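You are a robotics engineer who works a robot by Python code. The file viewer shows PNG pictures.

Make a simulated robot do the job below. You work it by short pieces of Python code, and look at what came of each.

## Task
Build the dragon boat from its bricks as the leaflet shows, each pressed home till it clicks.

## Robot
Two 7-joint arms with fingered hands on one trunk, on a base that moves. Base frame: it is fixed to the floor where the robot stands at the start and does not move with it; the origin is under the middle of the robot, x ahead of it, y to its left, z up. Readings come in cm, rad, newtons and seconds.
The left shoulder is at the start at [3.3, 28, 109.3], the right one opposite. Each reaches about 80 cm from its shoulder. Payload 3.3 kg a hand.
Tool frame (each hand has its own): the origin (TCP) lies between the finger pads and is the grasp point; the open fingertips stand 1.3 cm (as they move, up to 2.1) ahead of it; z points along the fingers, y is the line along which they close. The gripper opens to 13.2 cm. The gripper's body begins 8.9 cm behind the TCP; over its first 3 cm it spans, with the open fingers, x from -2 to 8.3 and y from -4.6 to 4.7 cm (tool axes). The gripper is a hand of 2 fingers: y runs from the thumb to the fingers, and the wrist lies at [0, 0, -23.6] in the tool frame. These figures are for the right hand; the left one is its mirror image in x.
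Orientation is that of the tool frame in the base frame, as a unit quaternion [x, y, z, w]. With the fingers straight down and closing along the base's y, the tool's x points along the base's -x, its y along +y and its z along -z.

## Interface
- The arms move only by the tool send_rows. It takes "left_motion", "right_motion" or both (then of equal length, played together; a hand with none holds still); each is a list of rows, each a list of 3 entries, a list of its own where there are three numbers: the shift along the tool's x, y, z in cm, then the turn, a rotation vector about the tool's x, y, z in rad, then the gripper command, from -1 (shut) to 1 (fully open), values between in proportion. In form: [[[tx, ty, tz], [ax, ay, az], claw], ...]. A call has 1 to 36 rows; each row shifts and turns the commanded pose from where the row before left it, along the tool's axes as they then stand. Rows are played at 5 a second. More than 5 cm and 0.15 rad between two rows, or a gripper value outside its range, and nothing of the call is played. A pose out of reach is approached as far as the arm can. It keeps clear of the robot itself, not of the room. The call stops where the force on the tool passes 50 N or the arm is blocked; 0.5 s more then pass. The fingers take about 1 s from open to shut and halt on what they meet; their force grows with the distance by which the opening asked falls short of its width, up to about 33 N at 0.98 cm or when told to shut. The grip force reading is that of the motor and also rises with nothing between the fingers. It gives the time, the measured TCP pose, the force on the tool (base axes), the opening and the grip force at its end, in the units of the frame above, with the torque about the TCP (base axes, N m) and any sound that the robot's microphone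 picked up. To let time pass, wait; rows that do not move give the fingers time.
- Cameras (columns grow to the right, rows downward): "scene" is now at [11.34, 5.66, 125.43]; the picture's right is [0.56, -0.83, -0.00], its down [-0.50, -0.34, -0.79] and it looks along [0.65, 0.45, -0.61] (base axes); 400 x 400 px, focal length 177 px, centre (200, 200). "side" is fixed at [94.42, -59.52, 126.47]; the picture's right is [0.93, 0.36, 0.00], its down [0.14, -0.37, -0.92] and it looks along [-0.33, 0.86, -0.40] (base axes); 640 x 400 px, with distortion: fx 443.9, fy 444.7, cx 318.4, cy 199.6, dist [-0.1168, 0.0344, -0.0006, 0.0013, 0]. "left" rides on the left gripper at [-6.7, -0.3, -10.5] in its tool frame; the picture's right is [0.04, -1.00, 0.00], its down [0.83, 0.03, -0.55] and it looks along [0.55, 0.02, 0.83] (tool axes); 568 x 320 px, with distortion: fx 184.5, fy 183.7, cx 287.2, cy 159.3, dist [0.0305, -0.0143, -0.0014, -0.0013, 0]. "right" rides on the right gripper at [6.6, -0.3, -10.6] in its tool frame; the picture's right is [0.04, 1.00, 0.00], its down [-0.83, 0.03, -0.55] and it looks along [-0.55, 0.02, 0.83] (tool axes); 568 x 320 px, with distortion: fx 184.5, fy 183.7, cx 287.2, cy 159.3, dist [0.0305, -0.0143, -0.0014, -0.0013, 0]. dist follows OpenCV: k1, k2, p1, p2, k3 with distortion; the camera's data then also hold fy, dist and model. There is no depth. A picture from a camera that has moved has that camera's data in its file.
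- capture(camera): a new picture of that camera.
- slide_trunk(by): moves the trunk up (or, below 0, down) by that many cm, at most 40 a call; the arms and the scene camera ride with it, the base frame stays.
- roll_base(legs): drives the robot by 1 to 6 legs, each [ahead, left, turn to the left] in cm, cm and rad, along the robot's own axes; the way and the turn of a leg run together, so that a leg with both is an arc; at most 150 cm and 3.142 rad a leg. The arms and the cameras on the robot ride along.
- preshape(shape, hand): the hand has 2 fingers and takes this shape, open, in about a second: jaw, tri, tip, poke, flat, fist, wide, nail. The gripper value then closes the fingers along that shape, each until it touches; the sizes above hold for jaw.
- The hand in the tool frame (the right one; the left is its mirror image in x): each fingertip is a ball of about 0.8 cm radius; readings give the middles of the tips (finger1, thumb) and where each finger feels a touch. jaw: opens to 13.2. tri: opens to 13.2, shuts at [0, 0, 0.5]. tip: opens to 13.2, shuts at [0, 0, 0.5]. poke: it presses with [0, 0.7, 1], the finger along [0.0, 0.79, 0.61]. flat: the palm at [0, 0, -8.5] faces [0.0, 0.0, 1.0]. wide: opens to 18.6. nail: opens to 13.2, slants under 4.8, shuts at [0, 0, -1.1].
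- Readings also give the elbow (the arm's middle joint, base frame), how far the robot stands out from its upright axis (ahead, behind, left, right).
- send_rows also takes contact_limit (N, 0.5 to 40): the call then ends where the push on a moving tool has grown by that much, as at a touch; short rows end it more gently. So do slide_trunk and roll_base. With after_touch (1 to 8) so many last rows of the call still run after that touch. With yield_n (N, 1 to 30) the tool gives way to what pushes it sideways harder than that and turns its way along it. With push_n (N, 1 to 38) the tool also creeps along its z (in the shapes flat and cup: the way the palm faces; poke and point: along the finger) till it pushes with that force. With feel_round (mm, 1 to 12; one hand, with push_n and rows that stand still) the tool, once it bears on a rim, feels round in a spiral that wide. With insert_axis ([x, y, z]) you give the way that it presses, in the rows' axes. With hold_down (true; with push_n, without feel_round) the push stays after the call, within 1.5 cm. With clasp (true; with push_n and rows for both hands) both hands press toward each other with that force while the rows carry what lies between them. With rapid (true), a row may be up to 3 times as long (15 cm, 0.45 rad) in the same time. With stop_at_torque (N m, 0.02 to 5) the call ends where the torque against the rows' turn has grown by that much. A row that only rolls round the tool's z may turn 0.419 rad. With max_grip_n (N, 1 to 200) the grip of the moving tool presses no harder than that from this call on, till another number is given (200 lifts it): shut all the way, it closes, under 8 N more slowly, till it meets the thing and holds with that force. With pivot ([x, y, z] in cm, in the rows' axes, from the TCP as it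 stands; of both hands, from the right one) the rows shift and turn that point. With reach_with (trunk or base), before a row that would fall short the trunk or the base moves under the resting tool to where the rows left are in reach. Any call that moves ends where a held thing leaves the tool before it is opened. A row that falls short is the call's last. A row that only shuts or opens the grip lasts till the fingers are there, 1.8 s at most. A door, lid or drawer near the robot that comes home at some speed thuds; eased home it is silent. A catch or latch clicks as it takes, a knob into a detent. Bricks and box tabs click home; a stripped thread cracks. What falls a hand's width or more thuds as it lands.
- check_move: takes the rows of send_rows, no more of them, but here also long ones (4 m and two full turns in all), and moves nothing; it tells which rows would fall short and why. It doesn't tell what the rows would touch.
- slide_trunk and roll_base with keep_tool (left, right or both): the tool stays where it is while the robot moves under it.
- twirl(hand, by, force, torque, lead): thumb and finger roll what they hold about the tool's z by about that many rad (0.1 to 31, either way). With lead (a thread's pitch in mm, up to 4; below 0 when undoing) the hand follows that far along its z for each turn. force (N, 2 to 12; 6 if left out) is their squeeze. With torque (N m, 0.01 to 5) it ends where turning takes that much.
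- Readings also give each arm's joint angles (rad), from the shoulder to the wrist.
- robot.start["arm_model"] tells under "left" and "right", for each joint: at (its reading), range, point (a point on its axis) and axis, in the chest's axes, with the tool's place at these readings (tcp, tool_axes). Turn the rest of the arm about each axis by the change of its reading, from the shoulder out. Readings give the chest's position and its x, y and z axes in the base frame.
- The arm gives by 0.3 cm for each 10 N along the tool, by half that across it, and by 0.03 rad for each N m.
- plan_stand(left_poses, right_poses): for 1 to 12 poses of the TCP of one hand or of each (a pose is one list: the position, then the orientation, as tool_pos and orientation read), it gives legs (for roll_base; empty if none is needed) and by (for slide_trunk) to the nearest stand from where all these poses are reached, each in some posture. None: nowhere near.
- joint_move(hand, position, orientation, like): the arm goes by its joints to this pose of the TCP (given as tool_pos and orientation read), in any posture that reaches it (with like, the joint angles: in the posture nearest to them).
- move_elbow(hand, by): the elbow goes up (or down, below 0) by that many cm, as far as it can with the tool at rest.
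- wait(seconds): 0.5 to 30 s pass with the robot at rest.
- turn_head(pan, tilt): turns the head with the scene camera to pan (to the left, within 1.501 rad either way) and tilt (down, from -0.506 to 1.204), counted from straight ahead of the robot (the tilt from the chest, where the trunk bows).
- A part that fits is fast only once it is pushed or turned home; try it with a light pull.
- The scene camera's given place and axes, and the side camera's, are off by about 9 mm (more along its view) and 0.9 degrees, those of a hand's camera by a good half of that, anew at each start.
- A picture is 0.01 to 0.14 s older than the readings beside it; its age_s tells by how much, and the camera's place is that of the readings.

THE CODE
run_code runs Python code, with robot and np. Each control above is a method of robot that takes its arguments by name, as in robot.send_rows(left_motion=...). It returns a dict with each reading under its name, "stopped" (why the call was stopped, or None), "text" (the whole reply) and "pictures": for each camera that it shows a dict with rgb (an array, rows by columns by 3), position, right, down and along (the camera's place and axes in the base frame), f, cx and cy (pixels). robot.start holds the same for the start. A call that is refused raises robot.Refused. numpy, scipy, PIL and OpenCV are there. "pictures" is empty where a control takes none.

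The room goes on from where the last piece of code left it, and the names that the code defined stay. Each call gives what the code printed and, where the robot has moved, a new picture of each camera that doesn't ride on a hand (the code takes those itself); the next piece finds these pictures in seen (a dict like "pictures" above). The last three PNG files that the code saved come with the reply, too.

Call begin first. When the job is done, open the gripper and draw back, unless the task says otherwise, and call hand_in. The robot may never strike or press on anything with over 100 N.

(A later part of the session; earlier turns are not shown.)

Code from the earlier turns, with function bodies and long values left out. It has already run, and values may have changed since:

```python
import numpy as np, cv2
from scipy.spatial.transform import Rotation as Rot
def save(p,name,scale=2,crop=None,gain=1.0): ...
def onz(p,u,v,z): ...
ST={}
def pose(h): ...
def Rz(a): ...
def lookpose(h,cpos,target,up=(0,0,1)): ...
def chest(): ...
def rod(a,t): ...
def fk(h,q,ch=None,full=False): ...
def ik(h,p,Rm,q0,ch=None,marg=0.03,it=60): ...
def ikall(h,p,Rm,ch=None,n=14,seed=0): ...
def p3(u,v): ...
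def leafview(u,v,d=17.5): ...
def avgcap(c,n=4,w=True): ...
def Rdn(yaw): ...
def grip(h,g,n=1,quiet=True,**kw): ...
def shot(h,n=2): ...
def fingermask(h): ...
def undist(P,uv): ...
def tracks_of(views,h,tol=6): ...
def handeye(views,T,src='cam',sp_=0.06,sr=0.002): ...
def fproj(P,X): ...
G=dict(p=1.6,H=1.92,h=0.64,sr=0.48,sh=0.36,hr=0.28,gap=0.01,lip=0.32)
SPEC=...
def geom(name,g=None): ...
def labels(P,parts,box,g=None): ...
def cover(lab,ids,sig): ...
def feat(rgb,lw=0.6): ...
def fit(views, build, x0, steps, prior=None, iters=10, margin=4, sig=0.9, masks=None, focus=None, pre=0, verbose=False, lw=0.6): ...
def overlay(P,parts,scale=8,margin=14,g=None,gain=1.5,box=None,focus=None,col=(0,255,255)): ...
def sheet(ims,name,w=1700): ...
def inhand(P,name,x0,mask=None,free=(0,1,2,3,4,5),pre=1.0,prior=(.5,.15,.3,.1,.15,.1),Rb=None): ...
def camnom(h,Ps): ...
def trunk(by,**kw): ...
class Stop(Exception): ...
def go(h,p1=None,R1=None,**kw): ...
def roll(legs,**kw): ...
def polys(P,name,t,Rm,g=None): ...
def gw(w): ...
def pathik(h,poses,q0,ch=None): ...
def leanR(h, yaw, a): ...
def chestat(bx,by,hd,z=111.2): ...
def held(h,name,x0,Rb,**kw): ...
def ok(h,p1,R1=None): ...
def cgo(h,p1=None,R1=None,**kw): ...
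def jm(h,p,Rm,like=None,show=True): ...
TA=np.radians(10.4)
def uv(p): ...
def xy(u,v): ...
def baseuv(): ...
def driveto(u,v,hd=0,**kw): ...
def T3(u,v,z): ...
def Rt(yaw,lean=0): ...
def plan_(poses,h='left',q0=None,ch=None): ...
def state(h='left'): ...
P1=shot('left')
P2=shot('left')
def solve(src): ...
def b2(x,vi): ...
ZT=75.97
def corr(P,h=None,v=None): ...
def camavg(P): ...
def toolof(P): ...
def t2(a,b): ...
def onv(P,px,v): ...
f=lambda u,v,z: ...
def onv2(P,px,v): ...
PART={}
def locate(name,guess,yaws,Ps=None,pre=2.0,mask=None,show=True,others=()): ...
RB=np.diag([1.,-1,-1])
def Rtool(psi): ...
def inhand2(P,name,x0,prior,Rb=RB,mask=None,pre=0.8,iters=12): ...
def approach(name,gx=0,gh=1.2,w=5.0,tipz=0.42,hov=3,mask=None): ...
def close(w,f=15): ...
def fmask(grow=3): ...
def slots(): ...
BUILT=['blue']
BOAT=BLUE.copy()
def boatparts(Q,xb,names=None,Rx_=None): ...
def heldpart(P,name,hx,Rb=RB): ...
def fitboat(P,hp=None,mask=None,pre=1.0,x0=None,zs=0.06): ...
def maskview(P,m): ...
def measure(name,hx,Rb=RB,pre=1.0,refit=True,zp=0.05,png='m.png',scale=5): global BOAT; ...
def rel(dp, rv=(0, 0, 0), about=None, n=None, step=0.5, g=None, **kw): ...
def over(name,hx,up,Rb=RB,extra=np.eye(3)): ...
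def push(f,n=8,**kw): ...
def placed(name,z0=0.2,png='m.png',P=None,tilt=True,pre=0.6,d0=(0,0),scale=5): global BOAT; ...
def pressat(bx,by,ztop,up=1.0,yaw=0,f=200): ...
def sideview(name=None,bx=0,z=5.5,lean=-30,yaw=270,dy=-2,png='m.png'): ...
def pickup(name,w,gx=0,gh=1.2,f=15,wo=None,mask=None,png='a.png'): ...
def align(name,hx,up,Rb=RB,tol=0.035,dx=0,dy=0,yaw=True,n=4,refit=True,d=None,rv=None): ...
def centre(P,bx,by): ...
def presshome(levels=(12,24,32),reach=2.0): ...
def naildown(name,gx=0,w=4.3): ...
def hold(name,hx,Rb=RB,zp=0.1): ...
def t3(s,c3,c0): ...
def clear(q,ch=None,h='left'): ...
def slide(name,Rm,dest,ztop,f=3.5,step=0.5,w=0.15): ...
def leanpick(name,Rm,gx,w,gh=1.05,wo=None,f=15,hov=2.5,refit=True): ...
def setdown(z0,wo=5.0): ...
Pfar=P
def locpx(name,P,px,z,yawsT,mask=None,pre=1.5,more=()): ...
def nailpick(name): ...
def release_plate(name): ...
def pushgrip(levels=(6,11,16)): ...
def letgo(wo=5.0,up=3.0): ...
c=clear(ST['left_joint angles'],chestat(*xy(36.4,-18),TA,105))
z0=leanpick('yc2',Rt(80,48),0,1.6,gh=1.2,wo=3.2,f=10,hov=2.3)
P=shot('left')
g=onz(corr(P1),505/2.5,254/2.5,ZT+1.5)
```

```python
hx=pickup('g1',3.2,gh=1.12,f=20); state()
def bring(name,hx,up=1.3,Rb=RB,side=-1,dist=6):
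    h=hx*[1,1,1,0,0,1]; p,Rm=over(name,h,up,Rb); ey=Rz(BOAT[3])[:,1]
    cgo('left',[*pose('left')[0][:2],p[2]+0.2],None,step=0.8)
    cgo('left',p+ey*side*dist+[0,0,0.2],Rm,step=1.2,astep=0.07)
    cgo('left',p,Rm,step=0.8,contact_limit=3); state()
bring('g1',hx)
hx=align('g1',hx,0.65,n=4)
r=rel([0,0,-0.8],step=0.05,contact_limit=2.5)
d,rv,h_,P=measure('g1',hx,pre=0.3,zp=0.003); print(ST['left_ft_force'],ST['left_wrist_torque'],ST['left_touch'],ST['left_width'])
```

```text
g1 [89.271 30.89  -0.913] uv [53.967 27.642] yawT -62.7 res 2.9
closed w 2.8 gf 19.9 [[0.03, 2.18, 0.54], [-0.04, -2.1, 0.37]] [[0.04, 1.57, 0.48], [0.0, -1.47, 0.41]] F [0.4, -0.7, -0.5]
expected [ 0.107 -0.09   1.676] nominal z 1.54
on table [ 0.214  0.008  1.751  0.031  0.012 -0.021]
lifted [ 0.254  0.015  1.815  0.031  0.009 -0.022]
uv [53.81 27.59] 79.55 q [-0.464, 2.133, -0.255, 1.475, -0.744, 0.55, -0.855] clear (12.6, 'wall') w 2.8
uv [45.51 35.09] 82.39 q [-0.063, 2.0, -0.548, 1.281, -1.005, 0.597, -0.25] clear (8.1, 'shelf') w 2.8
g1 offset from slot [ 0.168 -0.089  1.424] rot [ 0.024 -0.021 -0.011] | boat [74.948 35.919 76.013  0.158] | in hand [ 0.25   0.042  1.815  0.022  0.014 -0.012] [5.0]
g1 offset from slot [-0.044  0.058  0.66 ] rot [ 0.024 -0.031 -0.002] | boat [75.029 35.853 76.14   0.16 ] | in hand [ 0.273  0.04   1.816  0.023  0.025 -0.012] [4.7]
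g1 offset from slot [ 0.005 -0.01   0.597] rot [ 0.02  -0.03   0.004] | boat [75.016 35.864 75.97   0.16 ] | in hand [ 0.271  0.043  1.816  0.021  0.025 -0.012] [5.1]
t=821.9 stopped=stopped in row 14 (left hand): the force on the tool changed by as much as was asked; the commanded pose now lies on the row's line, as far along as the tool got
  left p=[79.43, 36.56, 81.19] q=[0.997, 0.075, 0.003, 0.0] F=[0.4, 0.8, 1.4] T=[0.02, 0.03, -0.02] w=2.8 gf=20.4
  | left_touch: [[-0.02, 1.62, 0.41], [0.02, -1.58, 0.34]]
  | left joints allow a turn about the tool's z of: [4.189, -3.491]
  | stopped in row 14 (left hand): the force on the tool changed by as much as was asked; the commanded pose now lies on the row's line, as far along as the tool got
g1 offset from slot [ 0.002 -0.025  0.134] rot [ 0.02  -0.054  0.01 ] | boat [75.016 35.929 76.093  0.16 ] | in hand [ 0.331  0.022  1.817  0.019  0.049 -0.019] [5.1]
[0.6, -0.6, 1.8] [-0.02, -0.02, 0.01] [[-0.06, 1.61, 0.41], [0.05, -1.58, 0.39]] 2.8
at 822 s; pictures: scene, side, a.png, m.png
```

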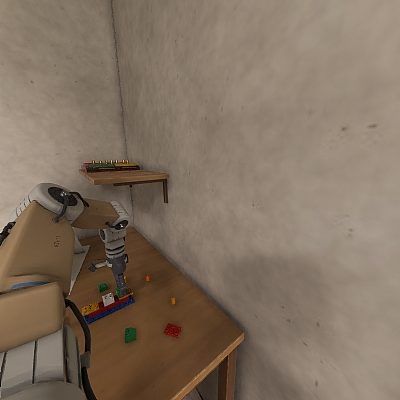

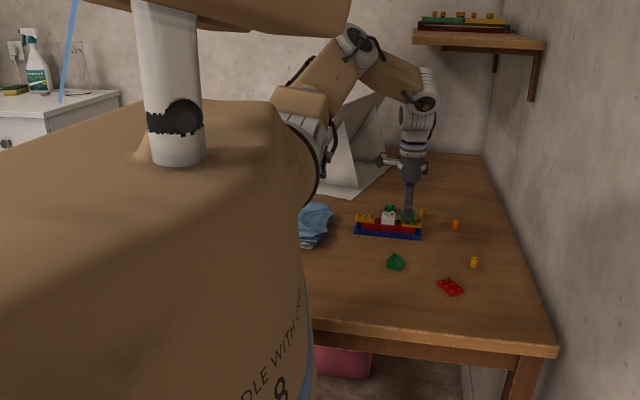

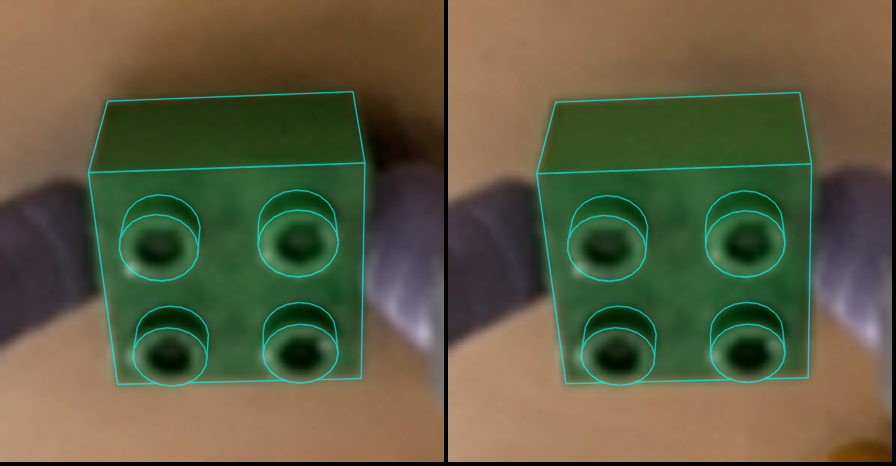

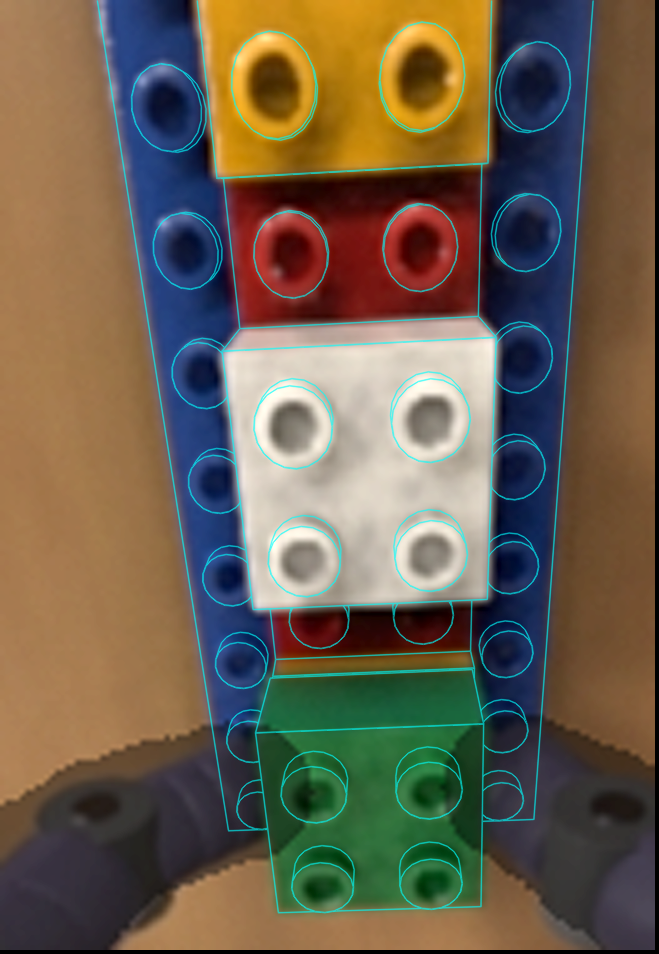

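```python
def measure(name,hx,Rb=RB,pre=1.0,refit=True,zp=0.002,png='m.png',scale=5,tp_=0.002):
    global BOAT
    P=shot('left'); m=fmask(); Q=corr(P); hp=heldpart(P,name,hx,Rb)
    xb,parts,tot=fitboat(P,hp,m,pre)
    if refit:
        b=lambda x,vi:(boatparts(Q,xb)+[heldpart(P,name,x,Rb)],None)
        hx,sd,t2=fit([Q],b,hx,[.025,.025,.05,.015,.015,.01],prior=[.2,.2,zp,tp_,tp_,.06 if SPEC[name][2]!='round' else .001],pre=0.5,iters=9,masks=[m],focus=[-1]); hp=heldpart(P,name,hx,Rb)
    BOAT=xb; Rm=Rz(xb[3]); d=Rm.T@(hp[1]-xb[:3])-np.array(slots()[name]); rv=Rot.from_matrix(Rm.T@hp[2]).as_rotvec()
    print(name,'offset from slot',d,'rot',rv,'| boat',xb,'| in hand',hx,tot)
    sheet([overlay(maskview(P,m),boatparts(Q,xb)+[hp],scale=scale,margin=8)],png)
    return d,rv,hx,P
hx=np.array([0.14,0.03,1.62,0,0,-0.012])
d,rv,hx,P=measure('g1',hx,pre=0.3)
rel([0,0,0.25],n=2)
hx=align('g1',hx,0.58,n=3)
r=rel([0,0,-0.7],step=0.05,contact_limit=2.5)
d,rv,h_,P=measure('g1',hx,pre=0.3); print(ST['left_ft_force'],ST['left_wrist_torque'])
```

```text
g1 offset from slot [-0.215 -0.054  0.327] rot [ 0.002 -0.008  0.002] | boat [75.018 35.929 76.09   0.16 ] | in hand [ 0.118  0.053  1.621  0.001  0.003 -0.011] [4.8]
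g1 offset from slot [-0.209 -0.069  0.601] rot [ 0.002 -0.009  0.003] | boat [75.017 35.85  76.06   0.159] | in hand [ 0.102  0.052  1.622  0.001  0.005 -0.011] [4.9]
g1 offset from slot [0.036 0.038 0.517] rot [ 0.003 -0.011  0.001] | boat [75.017 35.892 76.037  0.158] | in hand [ 0.117  0.048  1.625  0.002  0.007 -0.009] [4.8]
g1 offset from slot [-0.069 -0.013  0.591] rot [ 0.003 -0.013  0.   ] | boat [75.033 35.918 76.034  0.158] | in hand [ 0.118  0.046  1.627  0.003  0.009 -0.008] [4.9]
t=829.3 stopped=stopped in row 9 (left hand): the force on the tool changed by as much as was asked; the commanded pose now lies on the row's line, as far along as the tool got
  left p=[79.6, 36.8, 81.14] q=[0.997, 0.075, 0.003, -0.001] F=[0.1, -0.2, 2.3] T=[-0.03, 0.02, 0.02] w=2.8 gf=20.2
  | left_touch: [[-0.01, 1.65, 0.4], [-0.01, -1.53, 0.44]]
  | left joints allow a turn about the tool's z of: [4.189, -3.491]
  | stopped in row 9 (left hand): the force on the tool changed by as much as was asked; the commanded pose now lies on the row's line, as far along as the tool got
g1 offset from slot [ 0.086 -0.005  0.254] rot [ 0.004 -0.014  0.001] | boat [74.987 35.905 76.059  0.157] | in hand [ 0.126  0.045  1.627  0.004  0.01  -0.007] [4.8]
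[-1.4, 0.3, 1.0] [0.01, -0.02, -0.01]
at 830 s; pictures: scene, side, m.png
```

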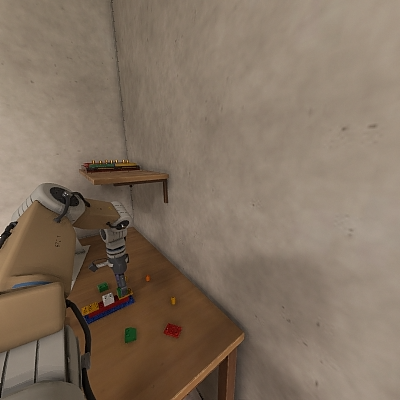

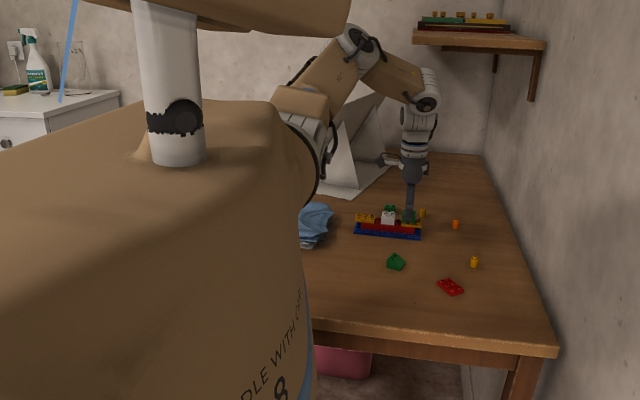

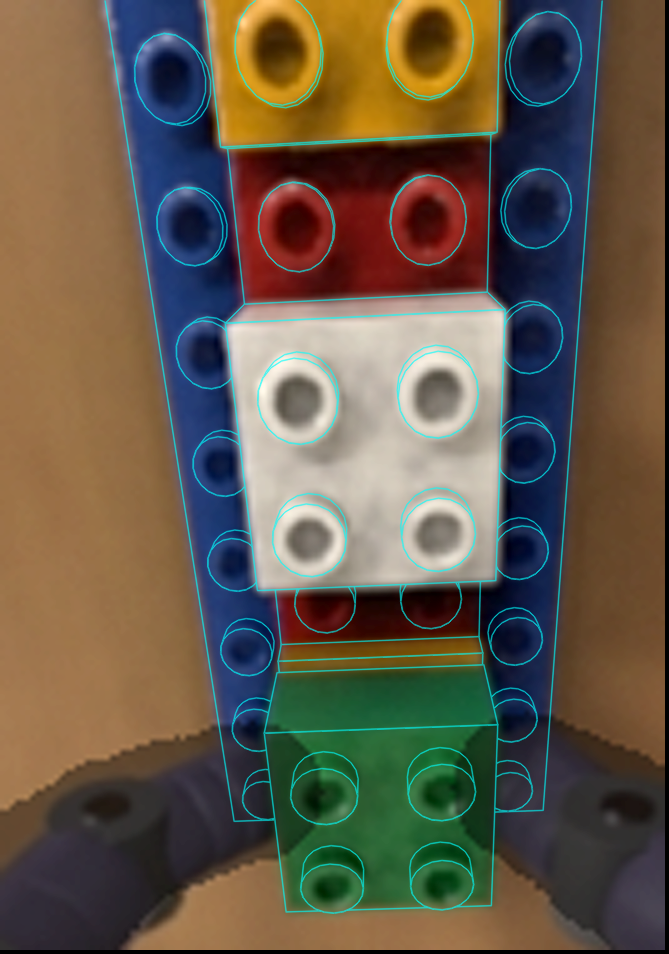

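```python
c=pushgrip((6,11,16))
d,rv,h_,P=measure('g1',hx,pre=0.5,zp=0.1)
if c:
    letgo(); x,P=placed('g1',0.0,png='a.png')
```

```text
t=831.6 stopped=None
  left p=[79.57, 36.75, 81.0] q=[0.997, 0.075, 0.003, -0.001] F=[0.9, 0.6, 5.4] T=[-0.02, 0.01, -0.01] w=2.82 gf=19.9
  | left_mean force: [-0.12, 0.05, 4.78]
  | left_touch: [[0.02, 1.55, 0.4], [-0.06, -1.56, 0.45]]
  | right_mean force: [0.2, 0.14, -0.05]
  | left joints allow a turn about the tool's z of: [4.189, -3.491]
  dz -0.14 [[-0.02, 2.11, 0.45], [-0.04, -2.1, 0.37]]
t=833.4 stopped=None
  left p=[79.68, 36.74, 80.69] q=[0.997, 0.075, 0.002, -0.003] F=[-0.3, 0.5, 8.9] T=[0.02, -0.04, 0.01] w=2.83 gf=20.1
  | left_mean force: [-0.24, 0.1, 8.22]
  | left_touch: [[0.07, 1.59, 0.37], [0.01, -1.57, 0.42]]
  | right_mean force: [0.06, -0.03, 0.03]
  | left joints allow a turn about the tool's z of: [4.014, -3.491]
  | heard: click
  dz -0.31 [[-0.02, 2.11, 0.45], [-0.04, -2.1, 0.37]]
CLICK
g1 offset from slot [ 0.192  0.004 -0.261] rot [ 0.009 -0.014  0.007] | boat [74.915 35.972 76.141  0.157] | in hand [ 0.237  0.038  1.709  0.004  0.011 -0.013] [5.0]
F [-0.4, -0.3, 5.7]
g1 lies at [ 0.22   0.043 -0.28   0.026 -0.038  0.008] | boat [74.947 35.986 76.016  0.16 ] [3.2]
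at 840 s; pictures: scene, side, m.png, a.png
```

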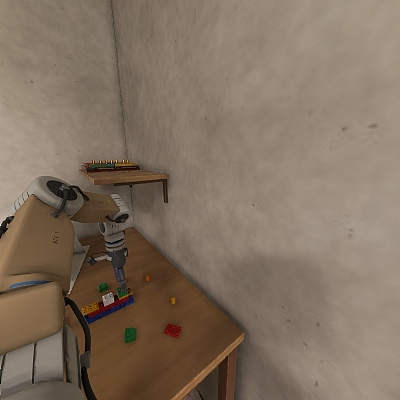

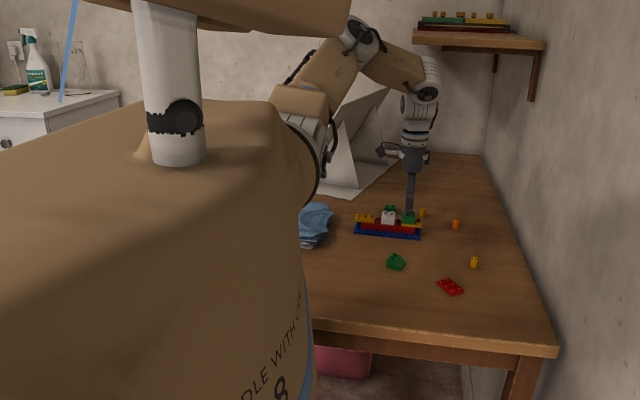

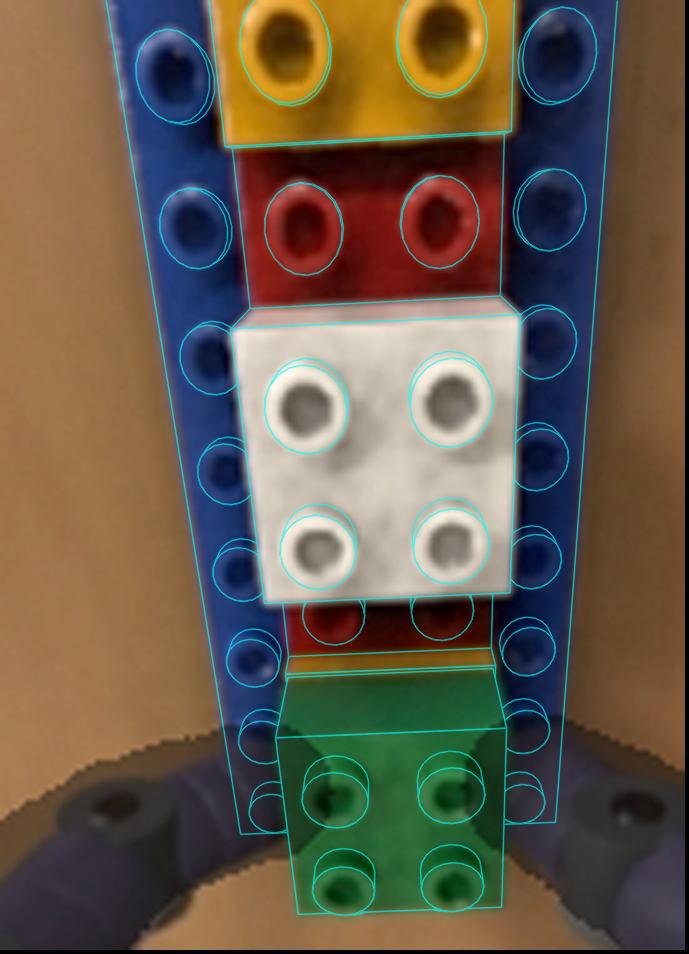

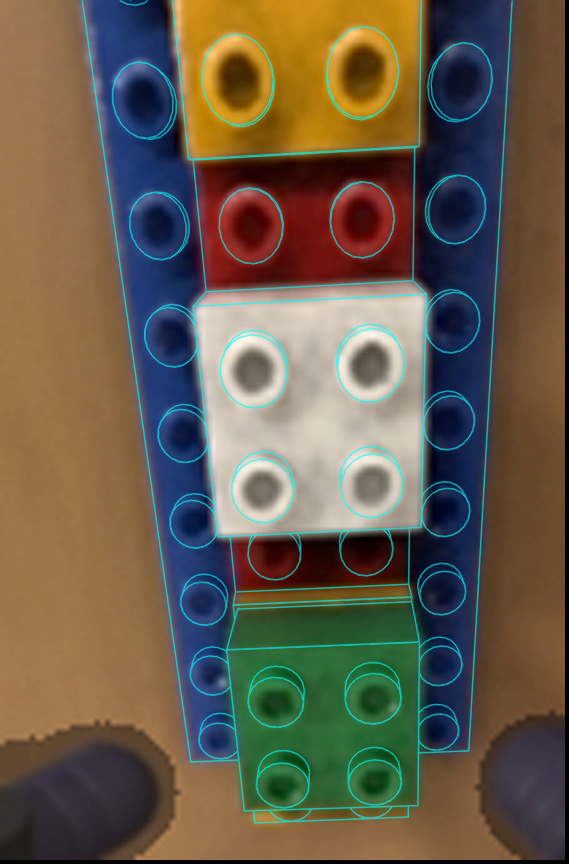

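```python
BUILT.append('g1')
rel([0,0,1.5],step=1)
sideview(None,bx=0,z=7.5,lean=-35,dy=0.5); state()
def boatshot(png='m.png',scale=5):
    global BOAT
    P=shot('left'); xb,parts,tot=fitboat(P,None,fmask(),1.0); BOAT=xb; print('boat',xb,tot)
    im=overlay(corr(P),parts,scale=scale,margin=8); raw=overlay(corr(P),parts,scale=scale,margin=8,col=(0,0,0)); 
    uvv=np.vstack([u for p in parts for u,c in polys(corr(P),*p)]); box=(max(0,int(uvv[:,0].min())-8),max(0,int(uvv[:,1].min())-8),int(uvv[:,0].max())+8,int(uvv[:,1].max())+8)
    raw=cv2.resize(np.ascontiguousarray(P['rgb'][box[1]:box[3],box[0]:box[2]]),None,fx=scale,fy=scale,interpolation=cv2.INTER_CUBIC); raw=(255*np.clip(raw/255*1.4,0,1)**0.85).astype(np.uint8)
    sheet([im,raw],png,w=1300); return P
P=boatshot()
cgo('left',T3(43,22,85),Rt(200,-10),g=gw(6)); driveto(17,-37)
cgo('left',T3(43,19.5,83),Rt(160,0),step=1.5); state()
x=locate('g2',PART['g2'],[PART['g2'][2]],pre=1)
```

```text
uv [40.84 35.8 ] 83.54 q [0.667, 2.023, -0.997, 2.04, -1.201, -0.421, 1.735] clear (8.8, 'shirt') w 13.16
boat [75.009 36.043 75.973  0.162] [4.5]
roll [64.57, -39.54, 0.183] None []
base uv (array([ 16.958, -37.172]), np.float64(0.08512765089406452)) stands out [28.1, 29.0, 64.4, 77.4]
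uv [42.9  19.51] 83.25 q [0.105, 1.988, -0.314, 1.861, -1.182, 0.325, -0.072] clear (14.2, 'shirt') w 6.04
g2 [80.461 21.042 -0.164] uv [43.525 19.546] yawT -19.8 res 2.6
at 850 s; pictures: scene, side, m.png, loc.png
```

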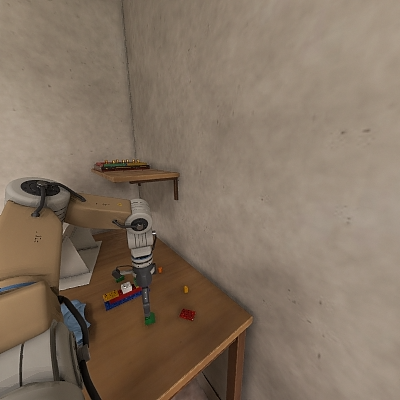

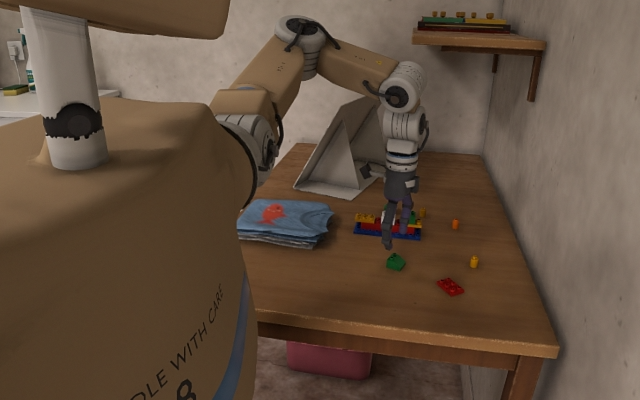

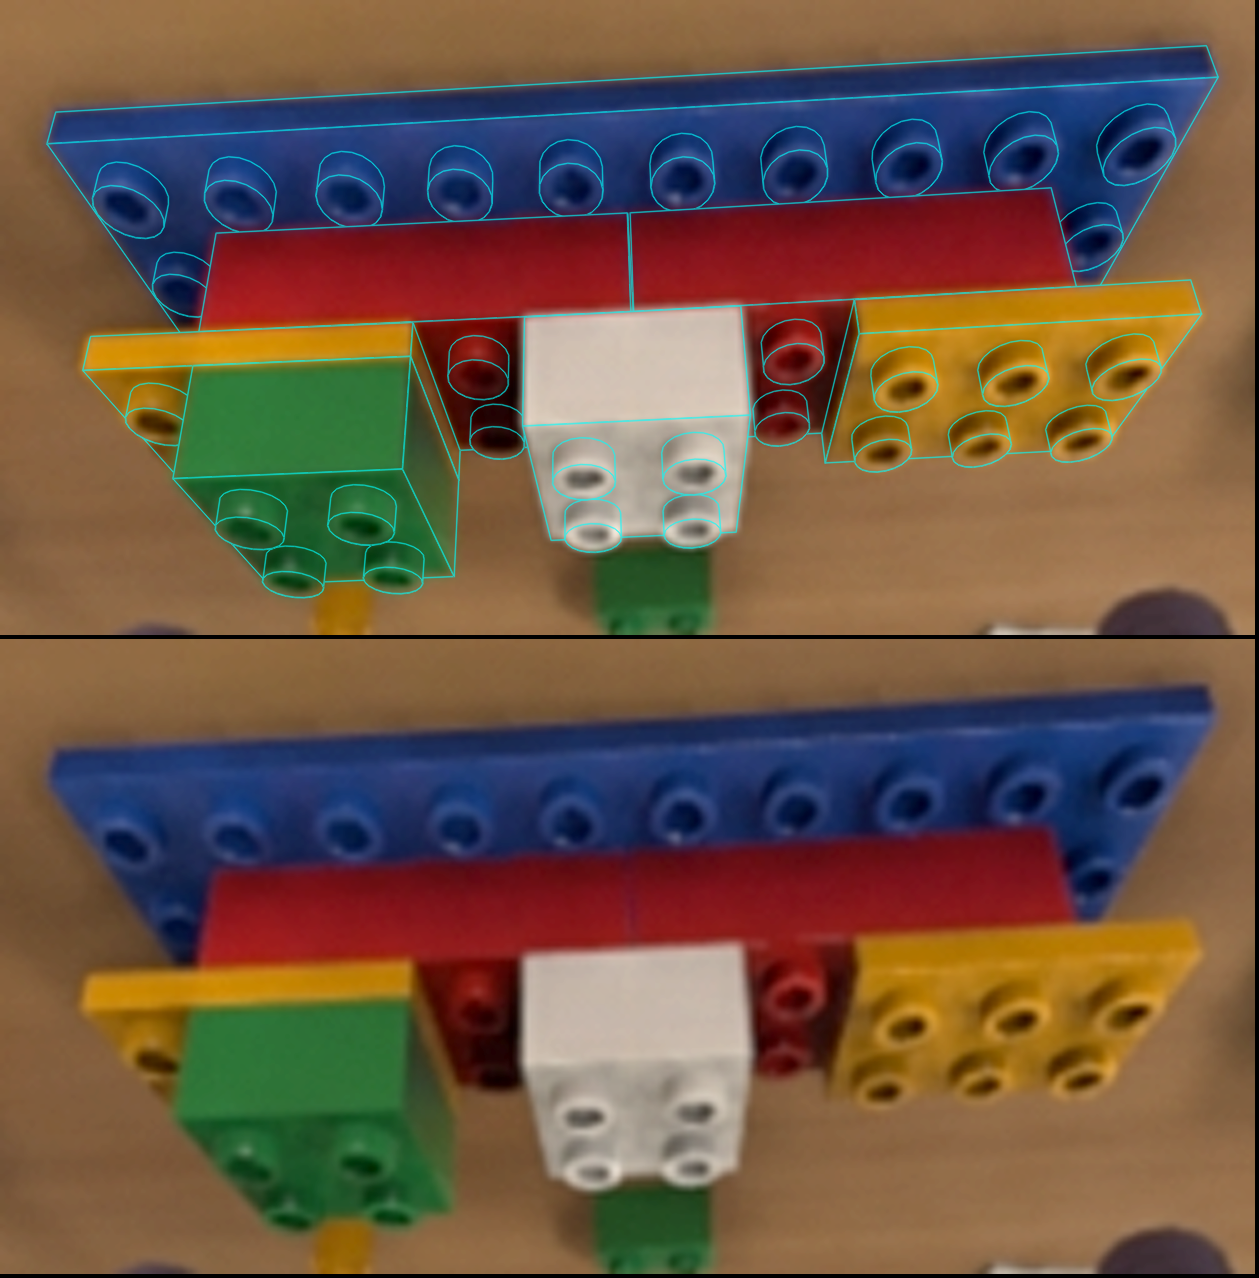

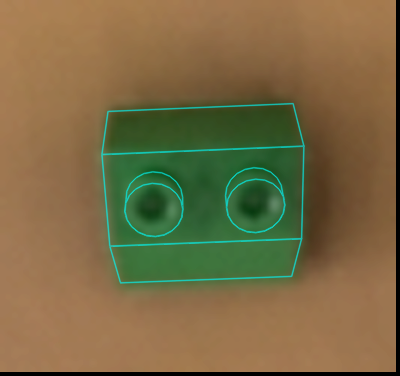

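```python
def pickup(name,w,gx=0,gh=1.2,f=15,wo=None,png='a.png',Rb=RB):
    pg,Rm=approach(name,gx,gh,wo or w+1.8)
    close(w,f); m=fmask(-2)
    Pc=shot('left'); tp,tR=toolof(Pc); x0=np.r_[tR.T@(np.r_[PART[name][:2],ZT]-tp),0,0,0]; print('expected',x0[:3],'nominal z',round(gh+0.42,2))
    x0[2]=(x0[2]*2+gh+0.42)/3; pr=[.3,.3,.002,.002,.002,.05 if SPEC[name][2]!='round' else .001]
    x0[3:5]=Rot.from_matrix(tR.T@Rm).as_rotvec()[:2]
    h0,im0=inhand2(Pc,name,x0,pr,mask=m); print('on table',h0)
    go('left',pg+[0,0,2],Rm,step=0.5)
    Pl=shot('left'); h1,im1=inhand2(Pl,name,h0,pr,mask=m); print('lifted',h1); sheet([im0,im1],png)
    return h1
hx=pickup('g2',3.2,gx=-0.2,gh=1.14,f=20); state()
bring('g2',hx)
hx=align('g2',hx,0.62,n=4)
r=rel([0,0,-0.8],step=0.05,contact_limit=2.5)
d,rv,h_,P=measure('g2',hx,pre=0.3); print(ST['left_ft_force'],ST['left_wrist_torque'],ST['left_touch'],ST['left_width'])
```

```text
g2 [80.478 20.925 -0.167] uv [43.52  19.428] yawT -20.0 res 3.0
closed w 2.87 gf 20.0 [[-0.04, 2.08, 0.48], [-0.04, -2.07, 0.42]] [[-0.03, 1.61, 0.45], [0.04, -1.62, 0.43]] F [-0.9, -0.8, -0.7]
expected [0.247 0.009 1.568] nominal z 1.56
on table [ 0.352  0.039  1.566 -0.     0.006 -0.   ]
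lifted [ 0.358  0.042  1.566  0.     0.012 -0.001]
uv [43.35 19.68] 79.54 q [-0.03, 1.913, -0.255, 1.827, -1.143, 0.241, -0.068] clear (11.5, 'shirt') w 2.87
uv [34.23 35.4 ] 82.05 q [0.162, 1.97, -0.773, 1.239, -1.042, 0.585, -0.363] clear (7.4, 'shirt') w 2.87
g2 offset from slot [ 0.072 -0.185  1.334] rot [ 0.002 -0.021  0.003] | boat [75.016 36.034 76.029  0.16 ] | in hand [0.353 0.061 1.565 0.    0.016 0.003] [4.1]
g2 offset from slot [-0.026  0.051  0.589] rot [ 0.004 -0.026  0.012] | boat [75.075 35.982 75.973  0.159] | in hand [ 0.365  0.047  1.564  0.     0.019 -0.006] [4.2]
g2 offset from slot [-0.001 -0.004  0.68 ] rot [ 0.003 -0.028 -0.006] | boat [75.024 36.049 75.935  0.158] | in hand [ 0.362  0.048  1.564  0.001  0.023 -0.002] [3.8]
t=871.2 stopped=stopped in row 12 (left hand): the force on the tool changed by as much as was asked; the commanded pose now lies on the row's line, as far along as the tool got
  left p=[68.25, 35.04, 80.93] q=[0.997, 0.074, 0.002, -0.001] F=[-0.1, -0.2, 1.1] T=[-0.01, 0.03, 0.02] w=2.87 gf=20.6
  | left_touch: [[0.01, 1.66, 0.48], [0.03, -1.47, 0.42]]
  | left joints allow a turn about the tool's z of: [4.014, -3.665]
  | stopped in row 12 (left hand): the force on the tool changed by as much as was asked; the commanded pose now lies on the row's line, as far along as the tool got
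g2 offset from slot [ 0.023 -0.049  0.26 ] rot [ 0.003 -0.03  -0.009] | boat [75.049 36.004 75.957  0.16 ] | in hand [0.418 0.08  1.563 0.001 0.027 0.001] [4.1]
[-0.7, 0.1, 1.2] [-0.02, 0.02, 0.01] [[-0.05, 1.67, 0.5], [0.05, -1.45, 0.43]] 2.87
at 872 s; pictures: scene, side, a.png, m.png
```

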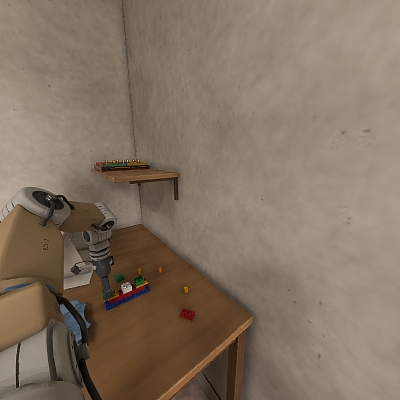

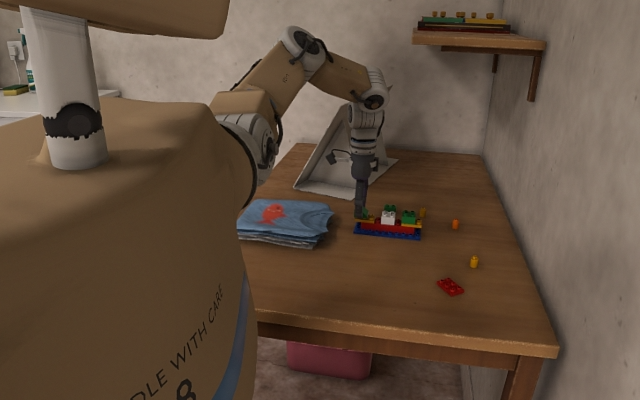

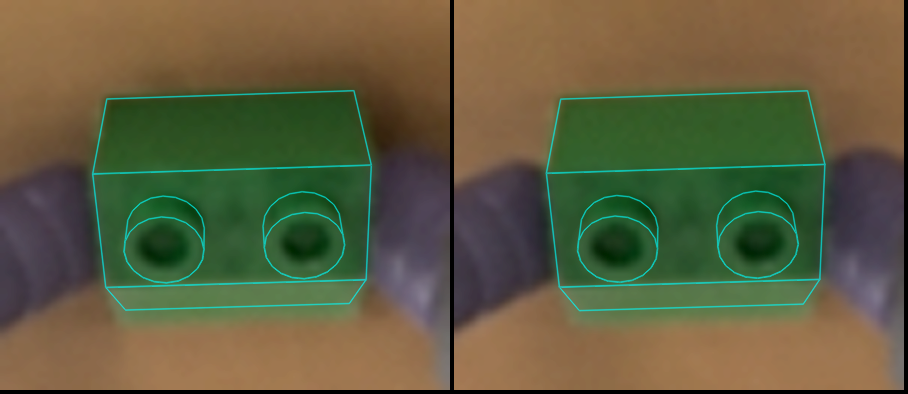

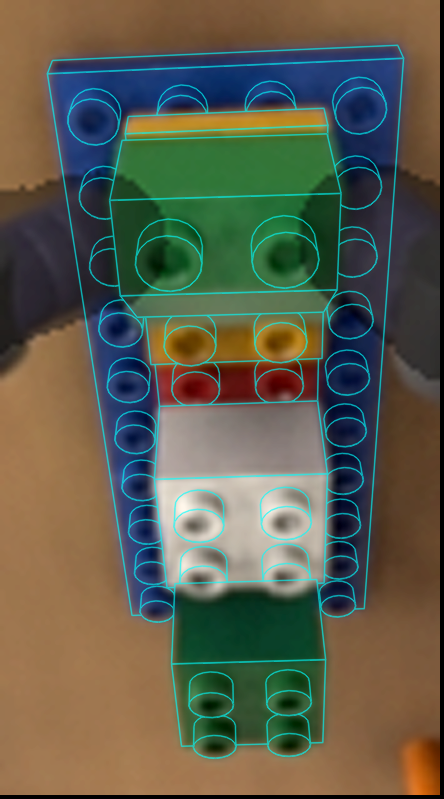

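```python
c=pushgrip((6,11,15))
P=shot('left'); save(P,'a.png',4,crop=(190,70,400,280),gain=1.3)
if c:
    letgo(); BUILT.append('g2'); rel([0,0,1.5],step=1)
    sideview(None,bx=-1,z=7.5,lean=-35,dy=0.5); state(); P=boatshot()
```

```text
t=873.5 stopped=None
  left p=[68.25, 35.04, 80.89] q=[0.997, 0.075, 0.001, -0.002] F=[-1.6, 1.2, 5.1] T=[-0.04, 0.0, 0.01] w=2.92 gf=20.5
  | left_mean force: [-0.54, 0.86, 4.88]
  | left_touch: [[-0.07, 1.62, 0.38], [0.04, -1.52, 0.43]]
  | right_mean force: [-0.11, -0.15, -0.18]
  | left joints allow a turn about the tool's z of: [4.014, -3.665]
  dz -0.04 [[0.03, 2.06, 0.41], [-0.04, -2.07, 0.42]]
t=875.2 stopped=None
  left p=[68.18, 34.99, 80.86] q=[0.997, 0.076, 0.002, -0.004] F=[-1.4, 1.1, 11.2] T=[-0.02, 0.0, 0.0] w=2.93 gf=19.7
  | left_mean force: [-1.08, 1.1, 10.16]
  | left_touch: [[0.0, 1.65, 0.41], [0.09, -1.47, 0.29]]
  | right_mean force: [-0.06, -0.12, -0.19]
  | left joints allow a turn about the tool's z of: [4.014, -3.665]
  dz -0.03 [[0.03, 2.06, 0.41], [-0.04, -2.07, 0.42]]
t=877.0 stopped=None
  left p=[68.18, 34.99, 80.82] q=[0.997, 0.076, 0.002, -0.005] F=[-1.4, 1.3, 15.0] T=[-0.02, 0.02, 0.03] w=2.93 gf=20.2
  | left_mean force: [-1.37, 1.12, 13.82]
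  | left_touch: [[0.03, 1.61, 0.47], [-0.01, -1.55, 0.34]]
  | right_mean force: [0.0, 0.0, -0.06]
  | left joints allow a turn about the tool's z of: [4.014, -3.665]
  dz -0.04 [[0.03, 2.06, 0.41], [-0.04, -2.14, 0.34]]
at 878 s; pictures: scene, side, a.png
```

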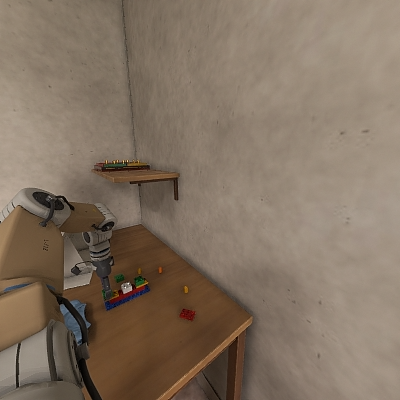

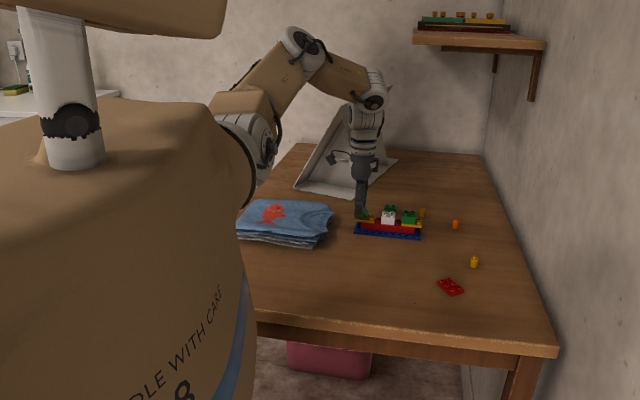

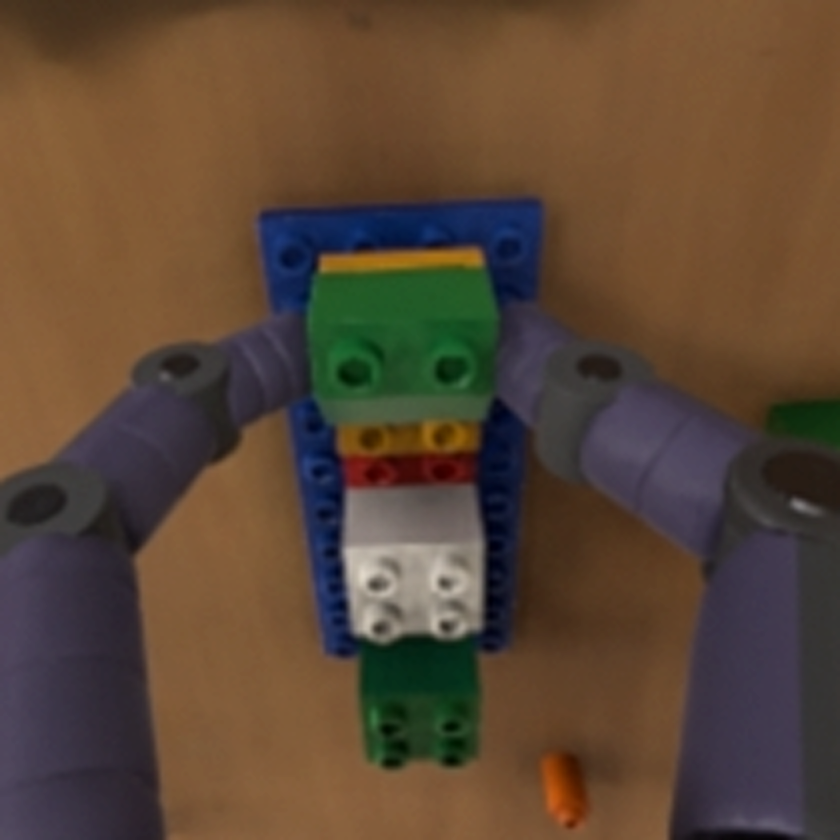

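```python
Pload=P
rel([0,0,0.42],n=3); print(ST['left_ft_force'])
Pun=shot('left'); print(ST['left_ft_force'])
def b3(x,vi):
    g=dict(G);g['lip']=x[3];return [('g2',np.r_[x[:2]+x[4+2*vi:6+2*vi]*(vi>0),ZT],Rz(x[2]))],g
xo=np.array([100.903,34.521,-0.741])
print(fit([corr(P1),corr(P2)],b3,[*xo,0.5,0,0,0,0],[.03,.03,.01,.05,.03,.03,.03,.03],prior=[1,1,1,1,.1,.1,.1,.1],iters=12))
def b4(x,vi):
    g=dict(G);g['lip']=x[3];return [('g3',np.r_[x[:2]+x[4+2*vi:6+2*vi]*(vi>0),ZT],Rz(x[2]))],g
print(fit([corr(Pfar),corr(P2)],b4,[87.976,72.68,1.684,0.5,0,0,0,0],[.03,.03,.01,.05,.03,.03,.03,.03],prior=[1,1,1,1,.1,.1,.3,.3],iters=12))
sheet([cv2.resize(np.ascontiguousarray((255*np.clip(p['rgb'][115:200,250:335]/255*1.4,0,1)**.85).astype(np.uint8)),None,fx=8,fy=8,interpolation=cv2.INTER_CUBIC) for p in(Pload,Pun)],'a.png')
```

```text
[-0.6, 0.7, 7.0]
[0.2, -0.7, 7.4]
(array([100.896,  34.474,  -0.739,   0.607,   0.   ,   0.   ,  -0.008,   0.174]), array([0.009, 0.009, 0.003, 0.016, 0.1  , 0.1  , 0.01 , 0.01 ]), [2.7, 2.8])
(array([87.965, 72.58 ,  1.695,  0.57 ,  0.   ,  0.   ,  0.008,  0.122]), array([0.006, 0.009, 0.003, 0.014, 0.1  , 0.1  , 0.019, 0.034]), [2.1, 1.3])
at 879 s; pictures: scene, side, a.png
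```

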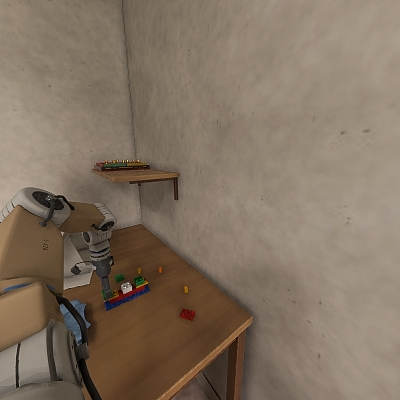

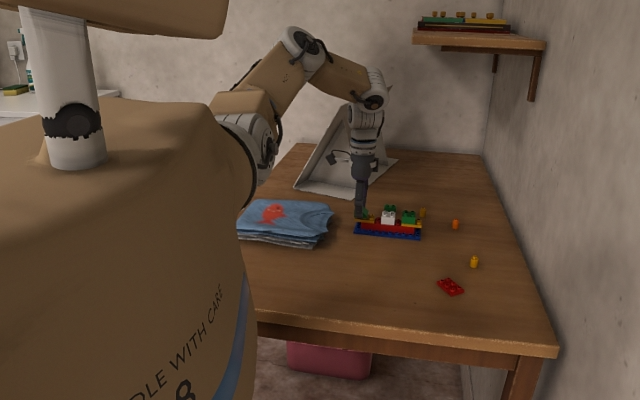

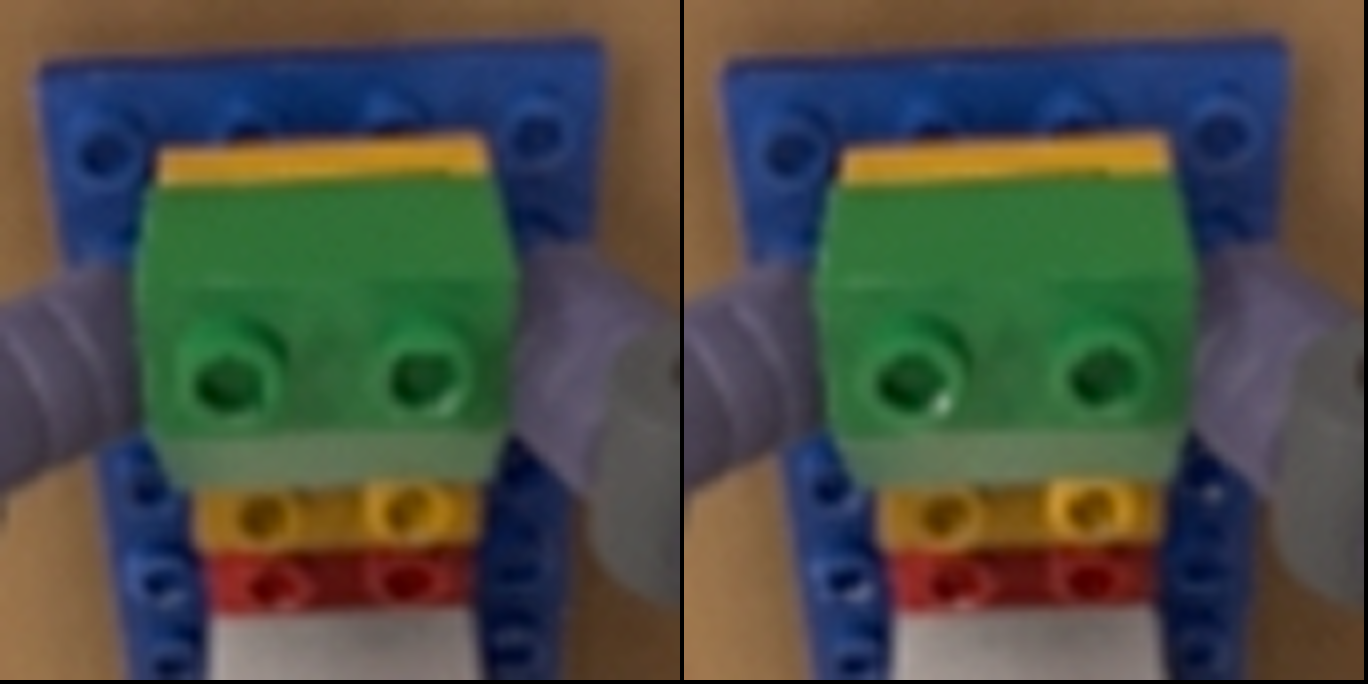

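```python
G['lip']=0.62
h0=np.array([0.33,0.05,1.56,0,0,0])
def remeasure(P,name,h0,zp,tp_):
    Q=corr(P); m=fmask(0); xb,parts,tot=fitboat(P,heldpart(P,name,h0),m,0.5)
    b=lambda x,vi:(boatparts(Q,xb)+[heldpart(P,name,x)],None)
    h,sd,t2=fit([Q],b,h0,[.025,.025,.05,.015,.015,.01],prior=[.3,.3,zp,tp_,tp_,.06],pre=0.5,iters=12,masks=[m],focus=[-1]); hp=heldpart(P,name,h)
    Rm=Rz(xb[3]); print('offset',Rm.T@(hp[1]-xb[:3])-np.array(slots()[name]),'rot',Rot.from_matrix(Rm.T@hp[2]).as_rotvec(),'in hand',h,t2)
    return overlay(Q,boatparts(Q,xb)+[hp],scale=8,focus=[-1],margin=12)
ims=[remeasure(Pun,'g2',h0,.002,.1),remeasure(Pun,'g2',h0,.002,.001)]
r=rel([0,0,0.7],step=0.2); Pup=shot('left'); print(ST['left_ft_force'])
ims+=[remeasure(Pup,'g2',h0,.002,.1),remeasure(Pup,'g2',h0,.002,.001)]
sheet(ims,'a.png',w=1400)
```

```text
offset [ 0.061 -0.039  0.17 ] rot [ 0.011 -0.038  0.008] in hand [ 0.446  0.077  1.56   0.004  0.032 -0.016] [3.1]
offset [ 0.027 -0.046  0.17 ] rot [ 0.007 -0.006  0.006] in hand [ 0.412  0.084  1.56   0.     0.001 -0.014] [3.3]
[-0.2, 0.5, -1.0]
offset [-0.052 -0.031  0.515] rot [ 0.018 -0.035 -0.004] in hand [ 0.387  0.077  1.559  0.014  0.032 -0.005] [3.0]
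offset [-0.083 -0.05   0.515] rot [ 0.004 -0.005 -0.01 ] in hand [0.356 0.097 1.56  0.    0.001 0.002] [3.2]
at 880 s; pictures: scene, side, a.png
```

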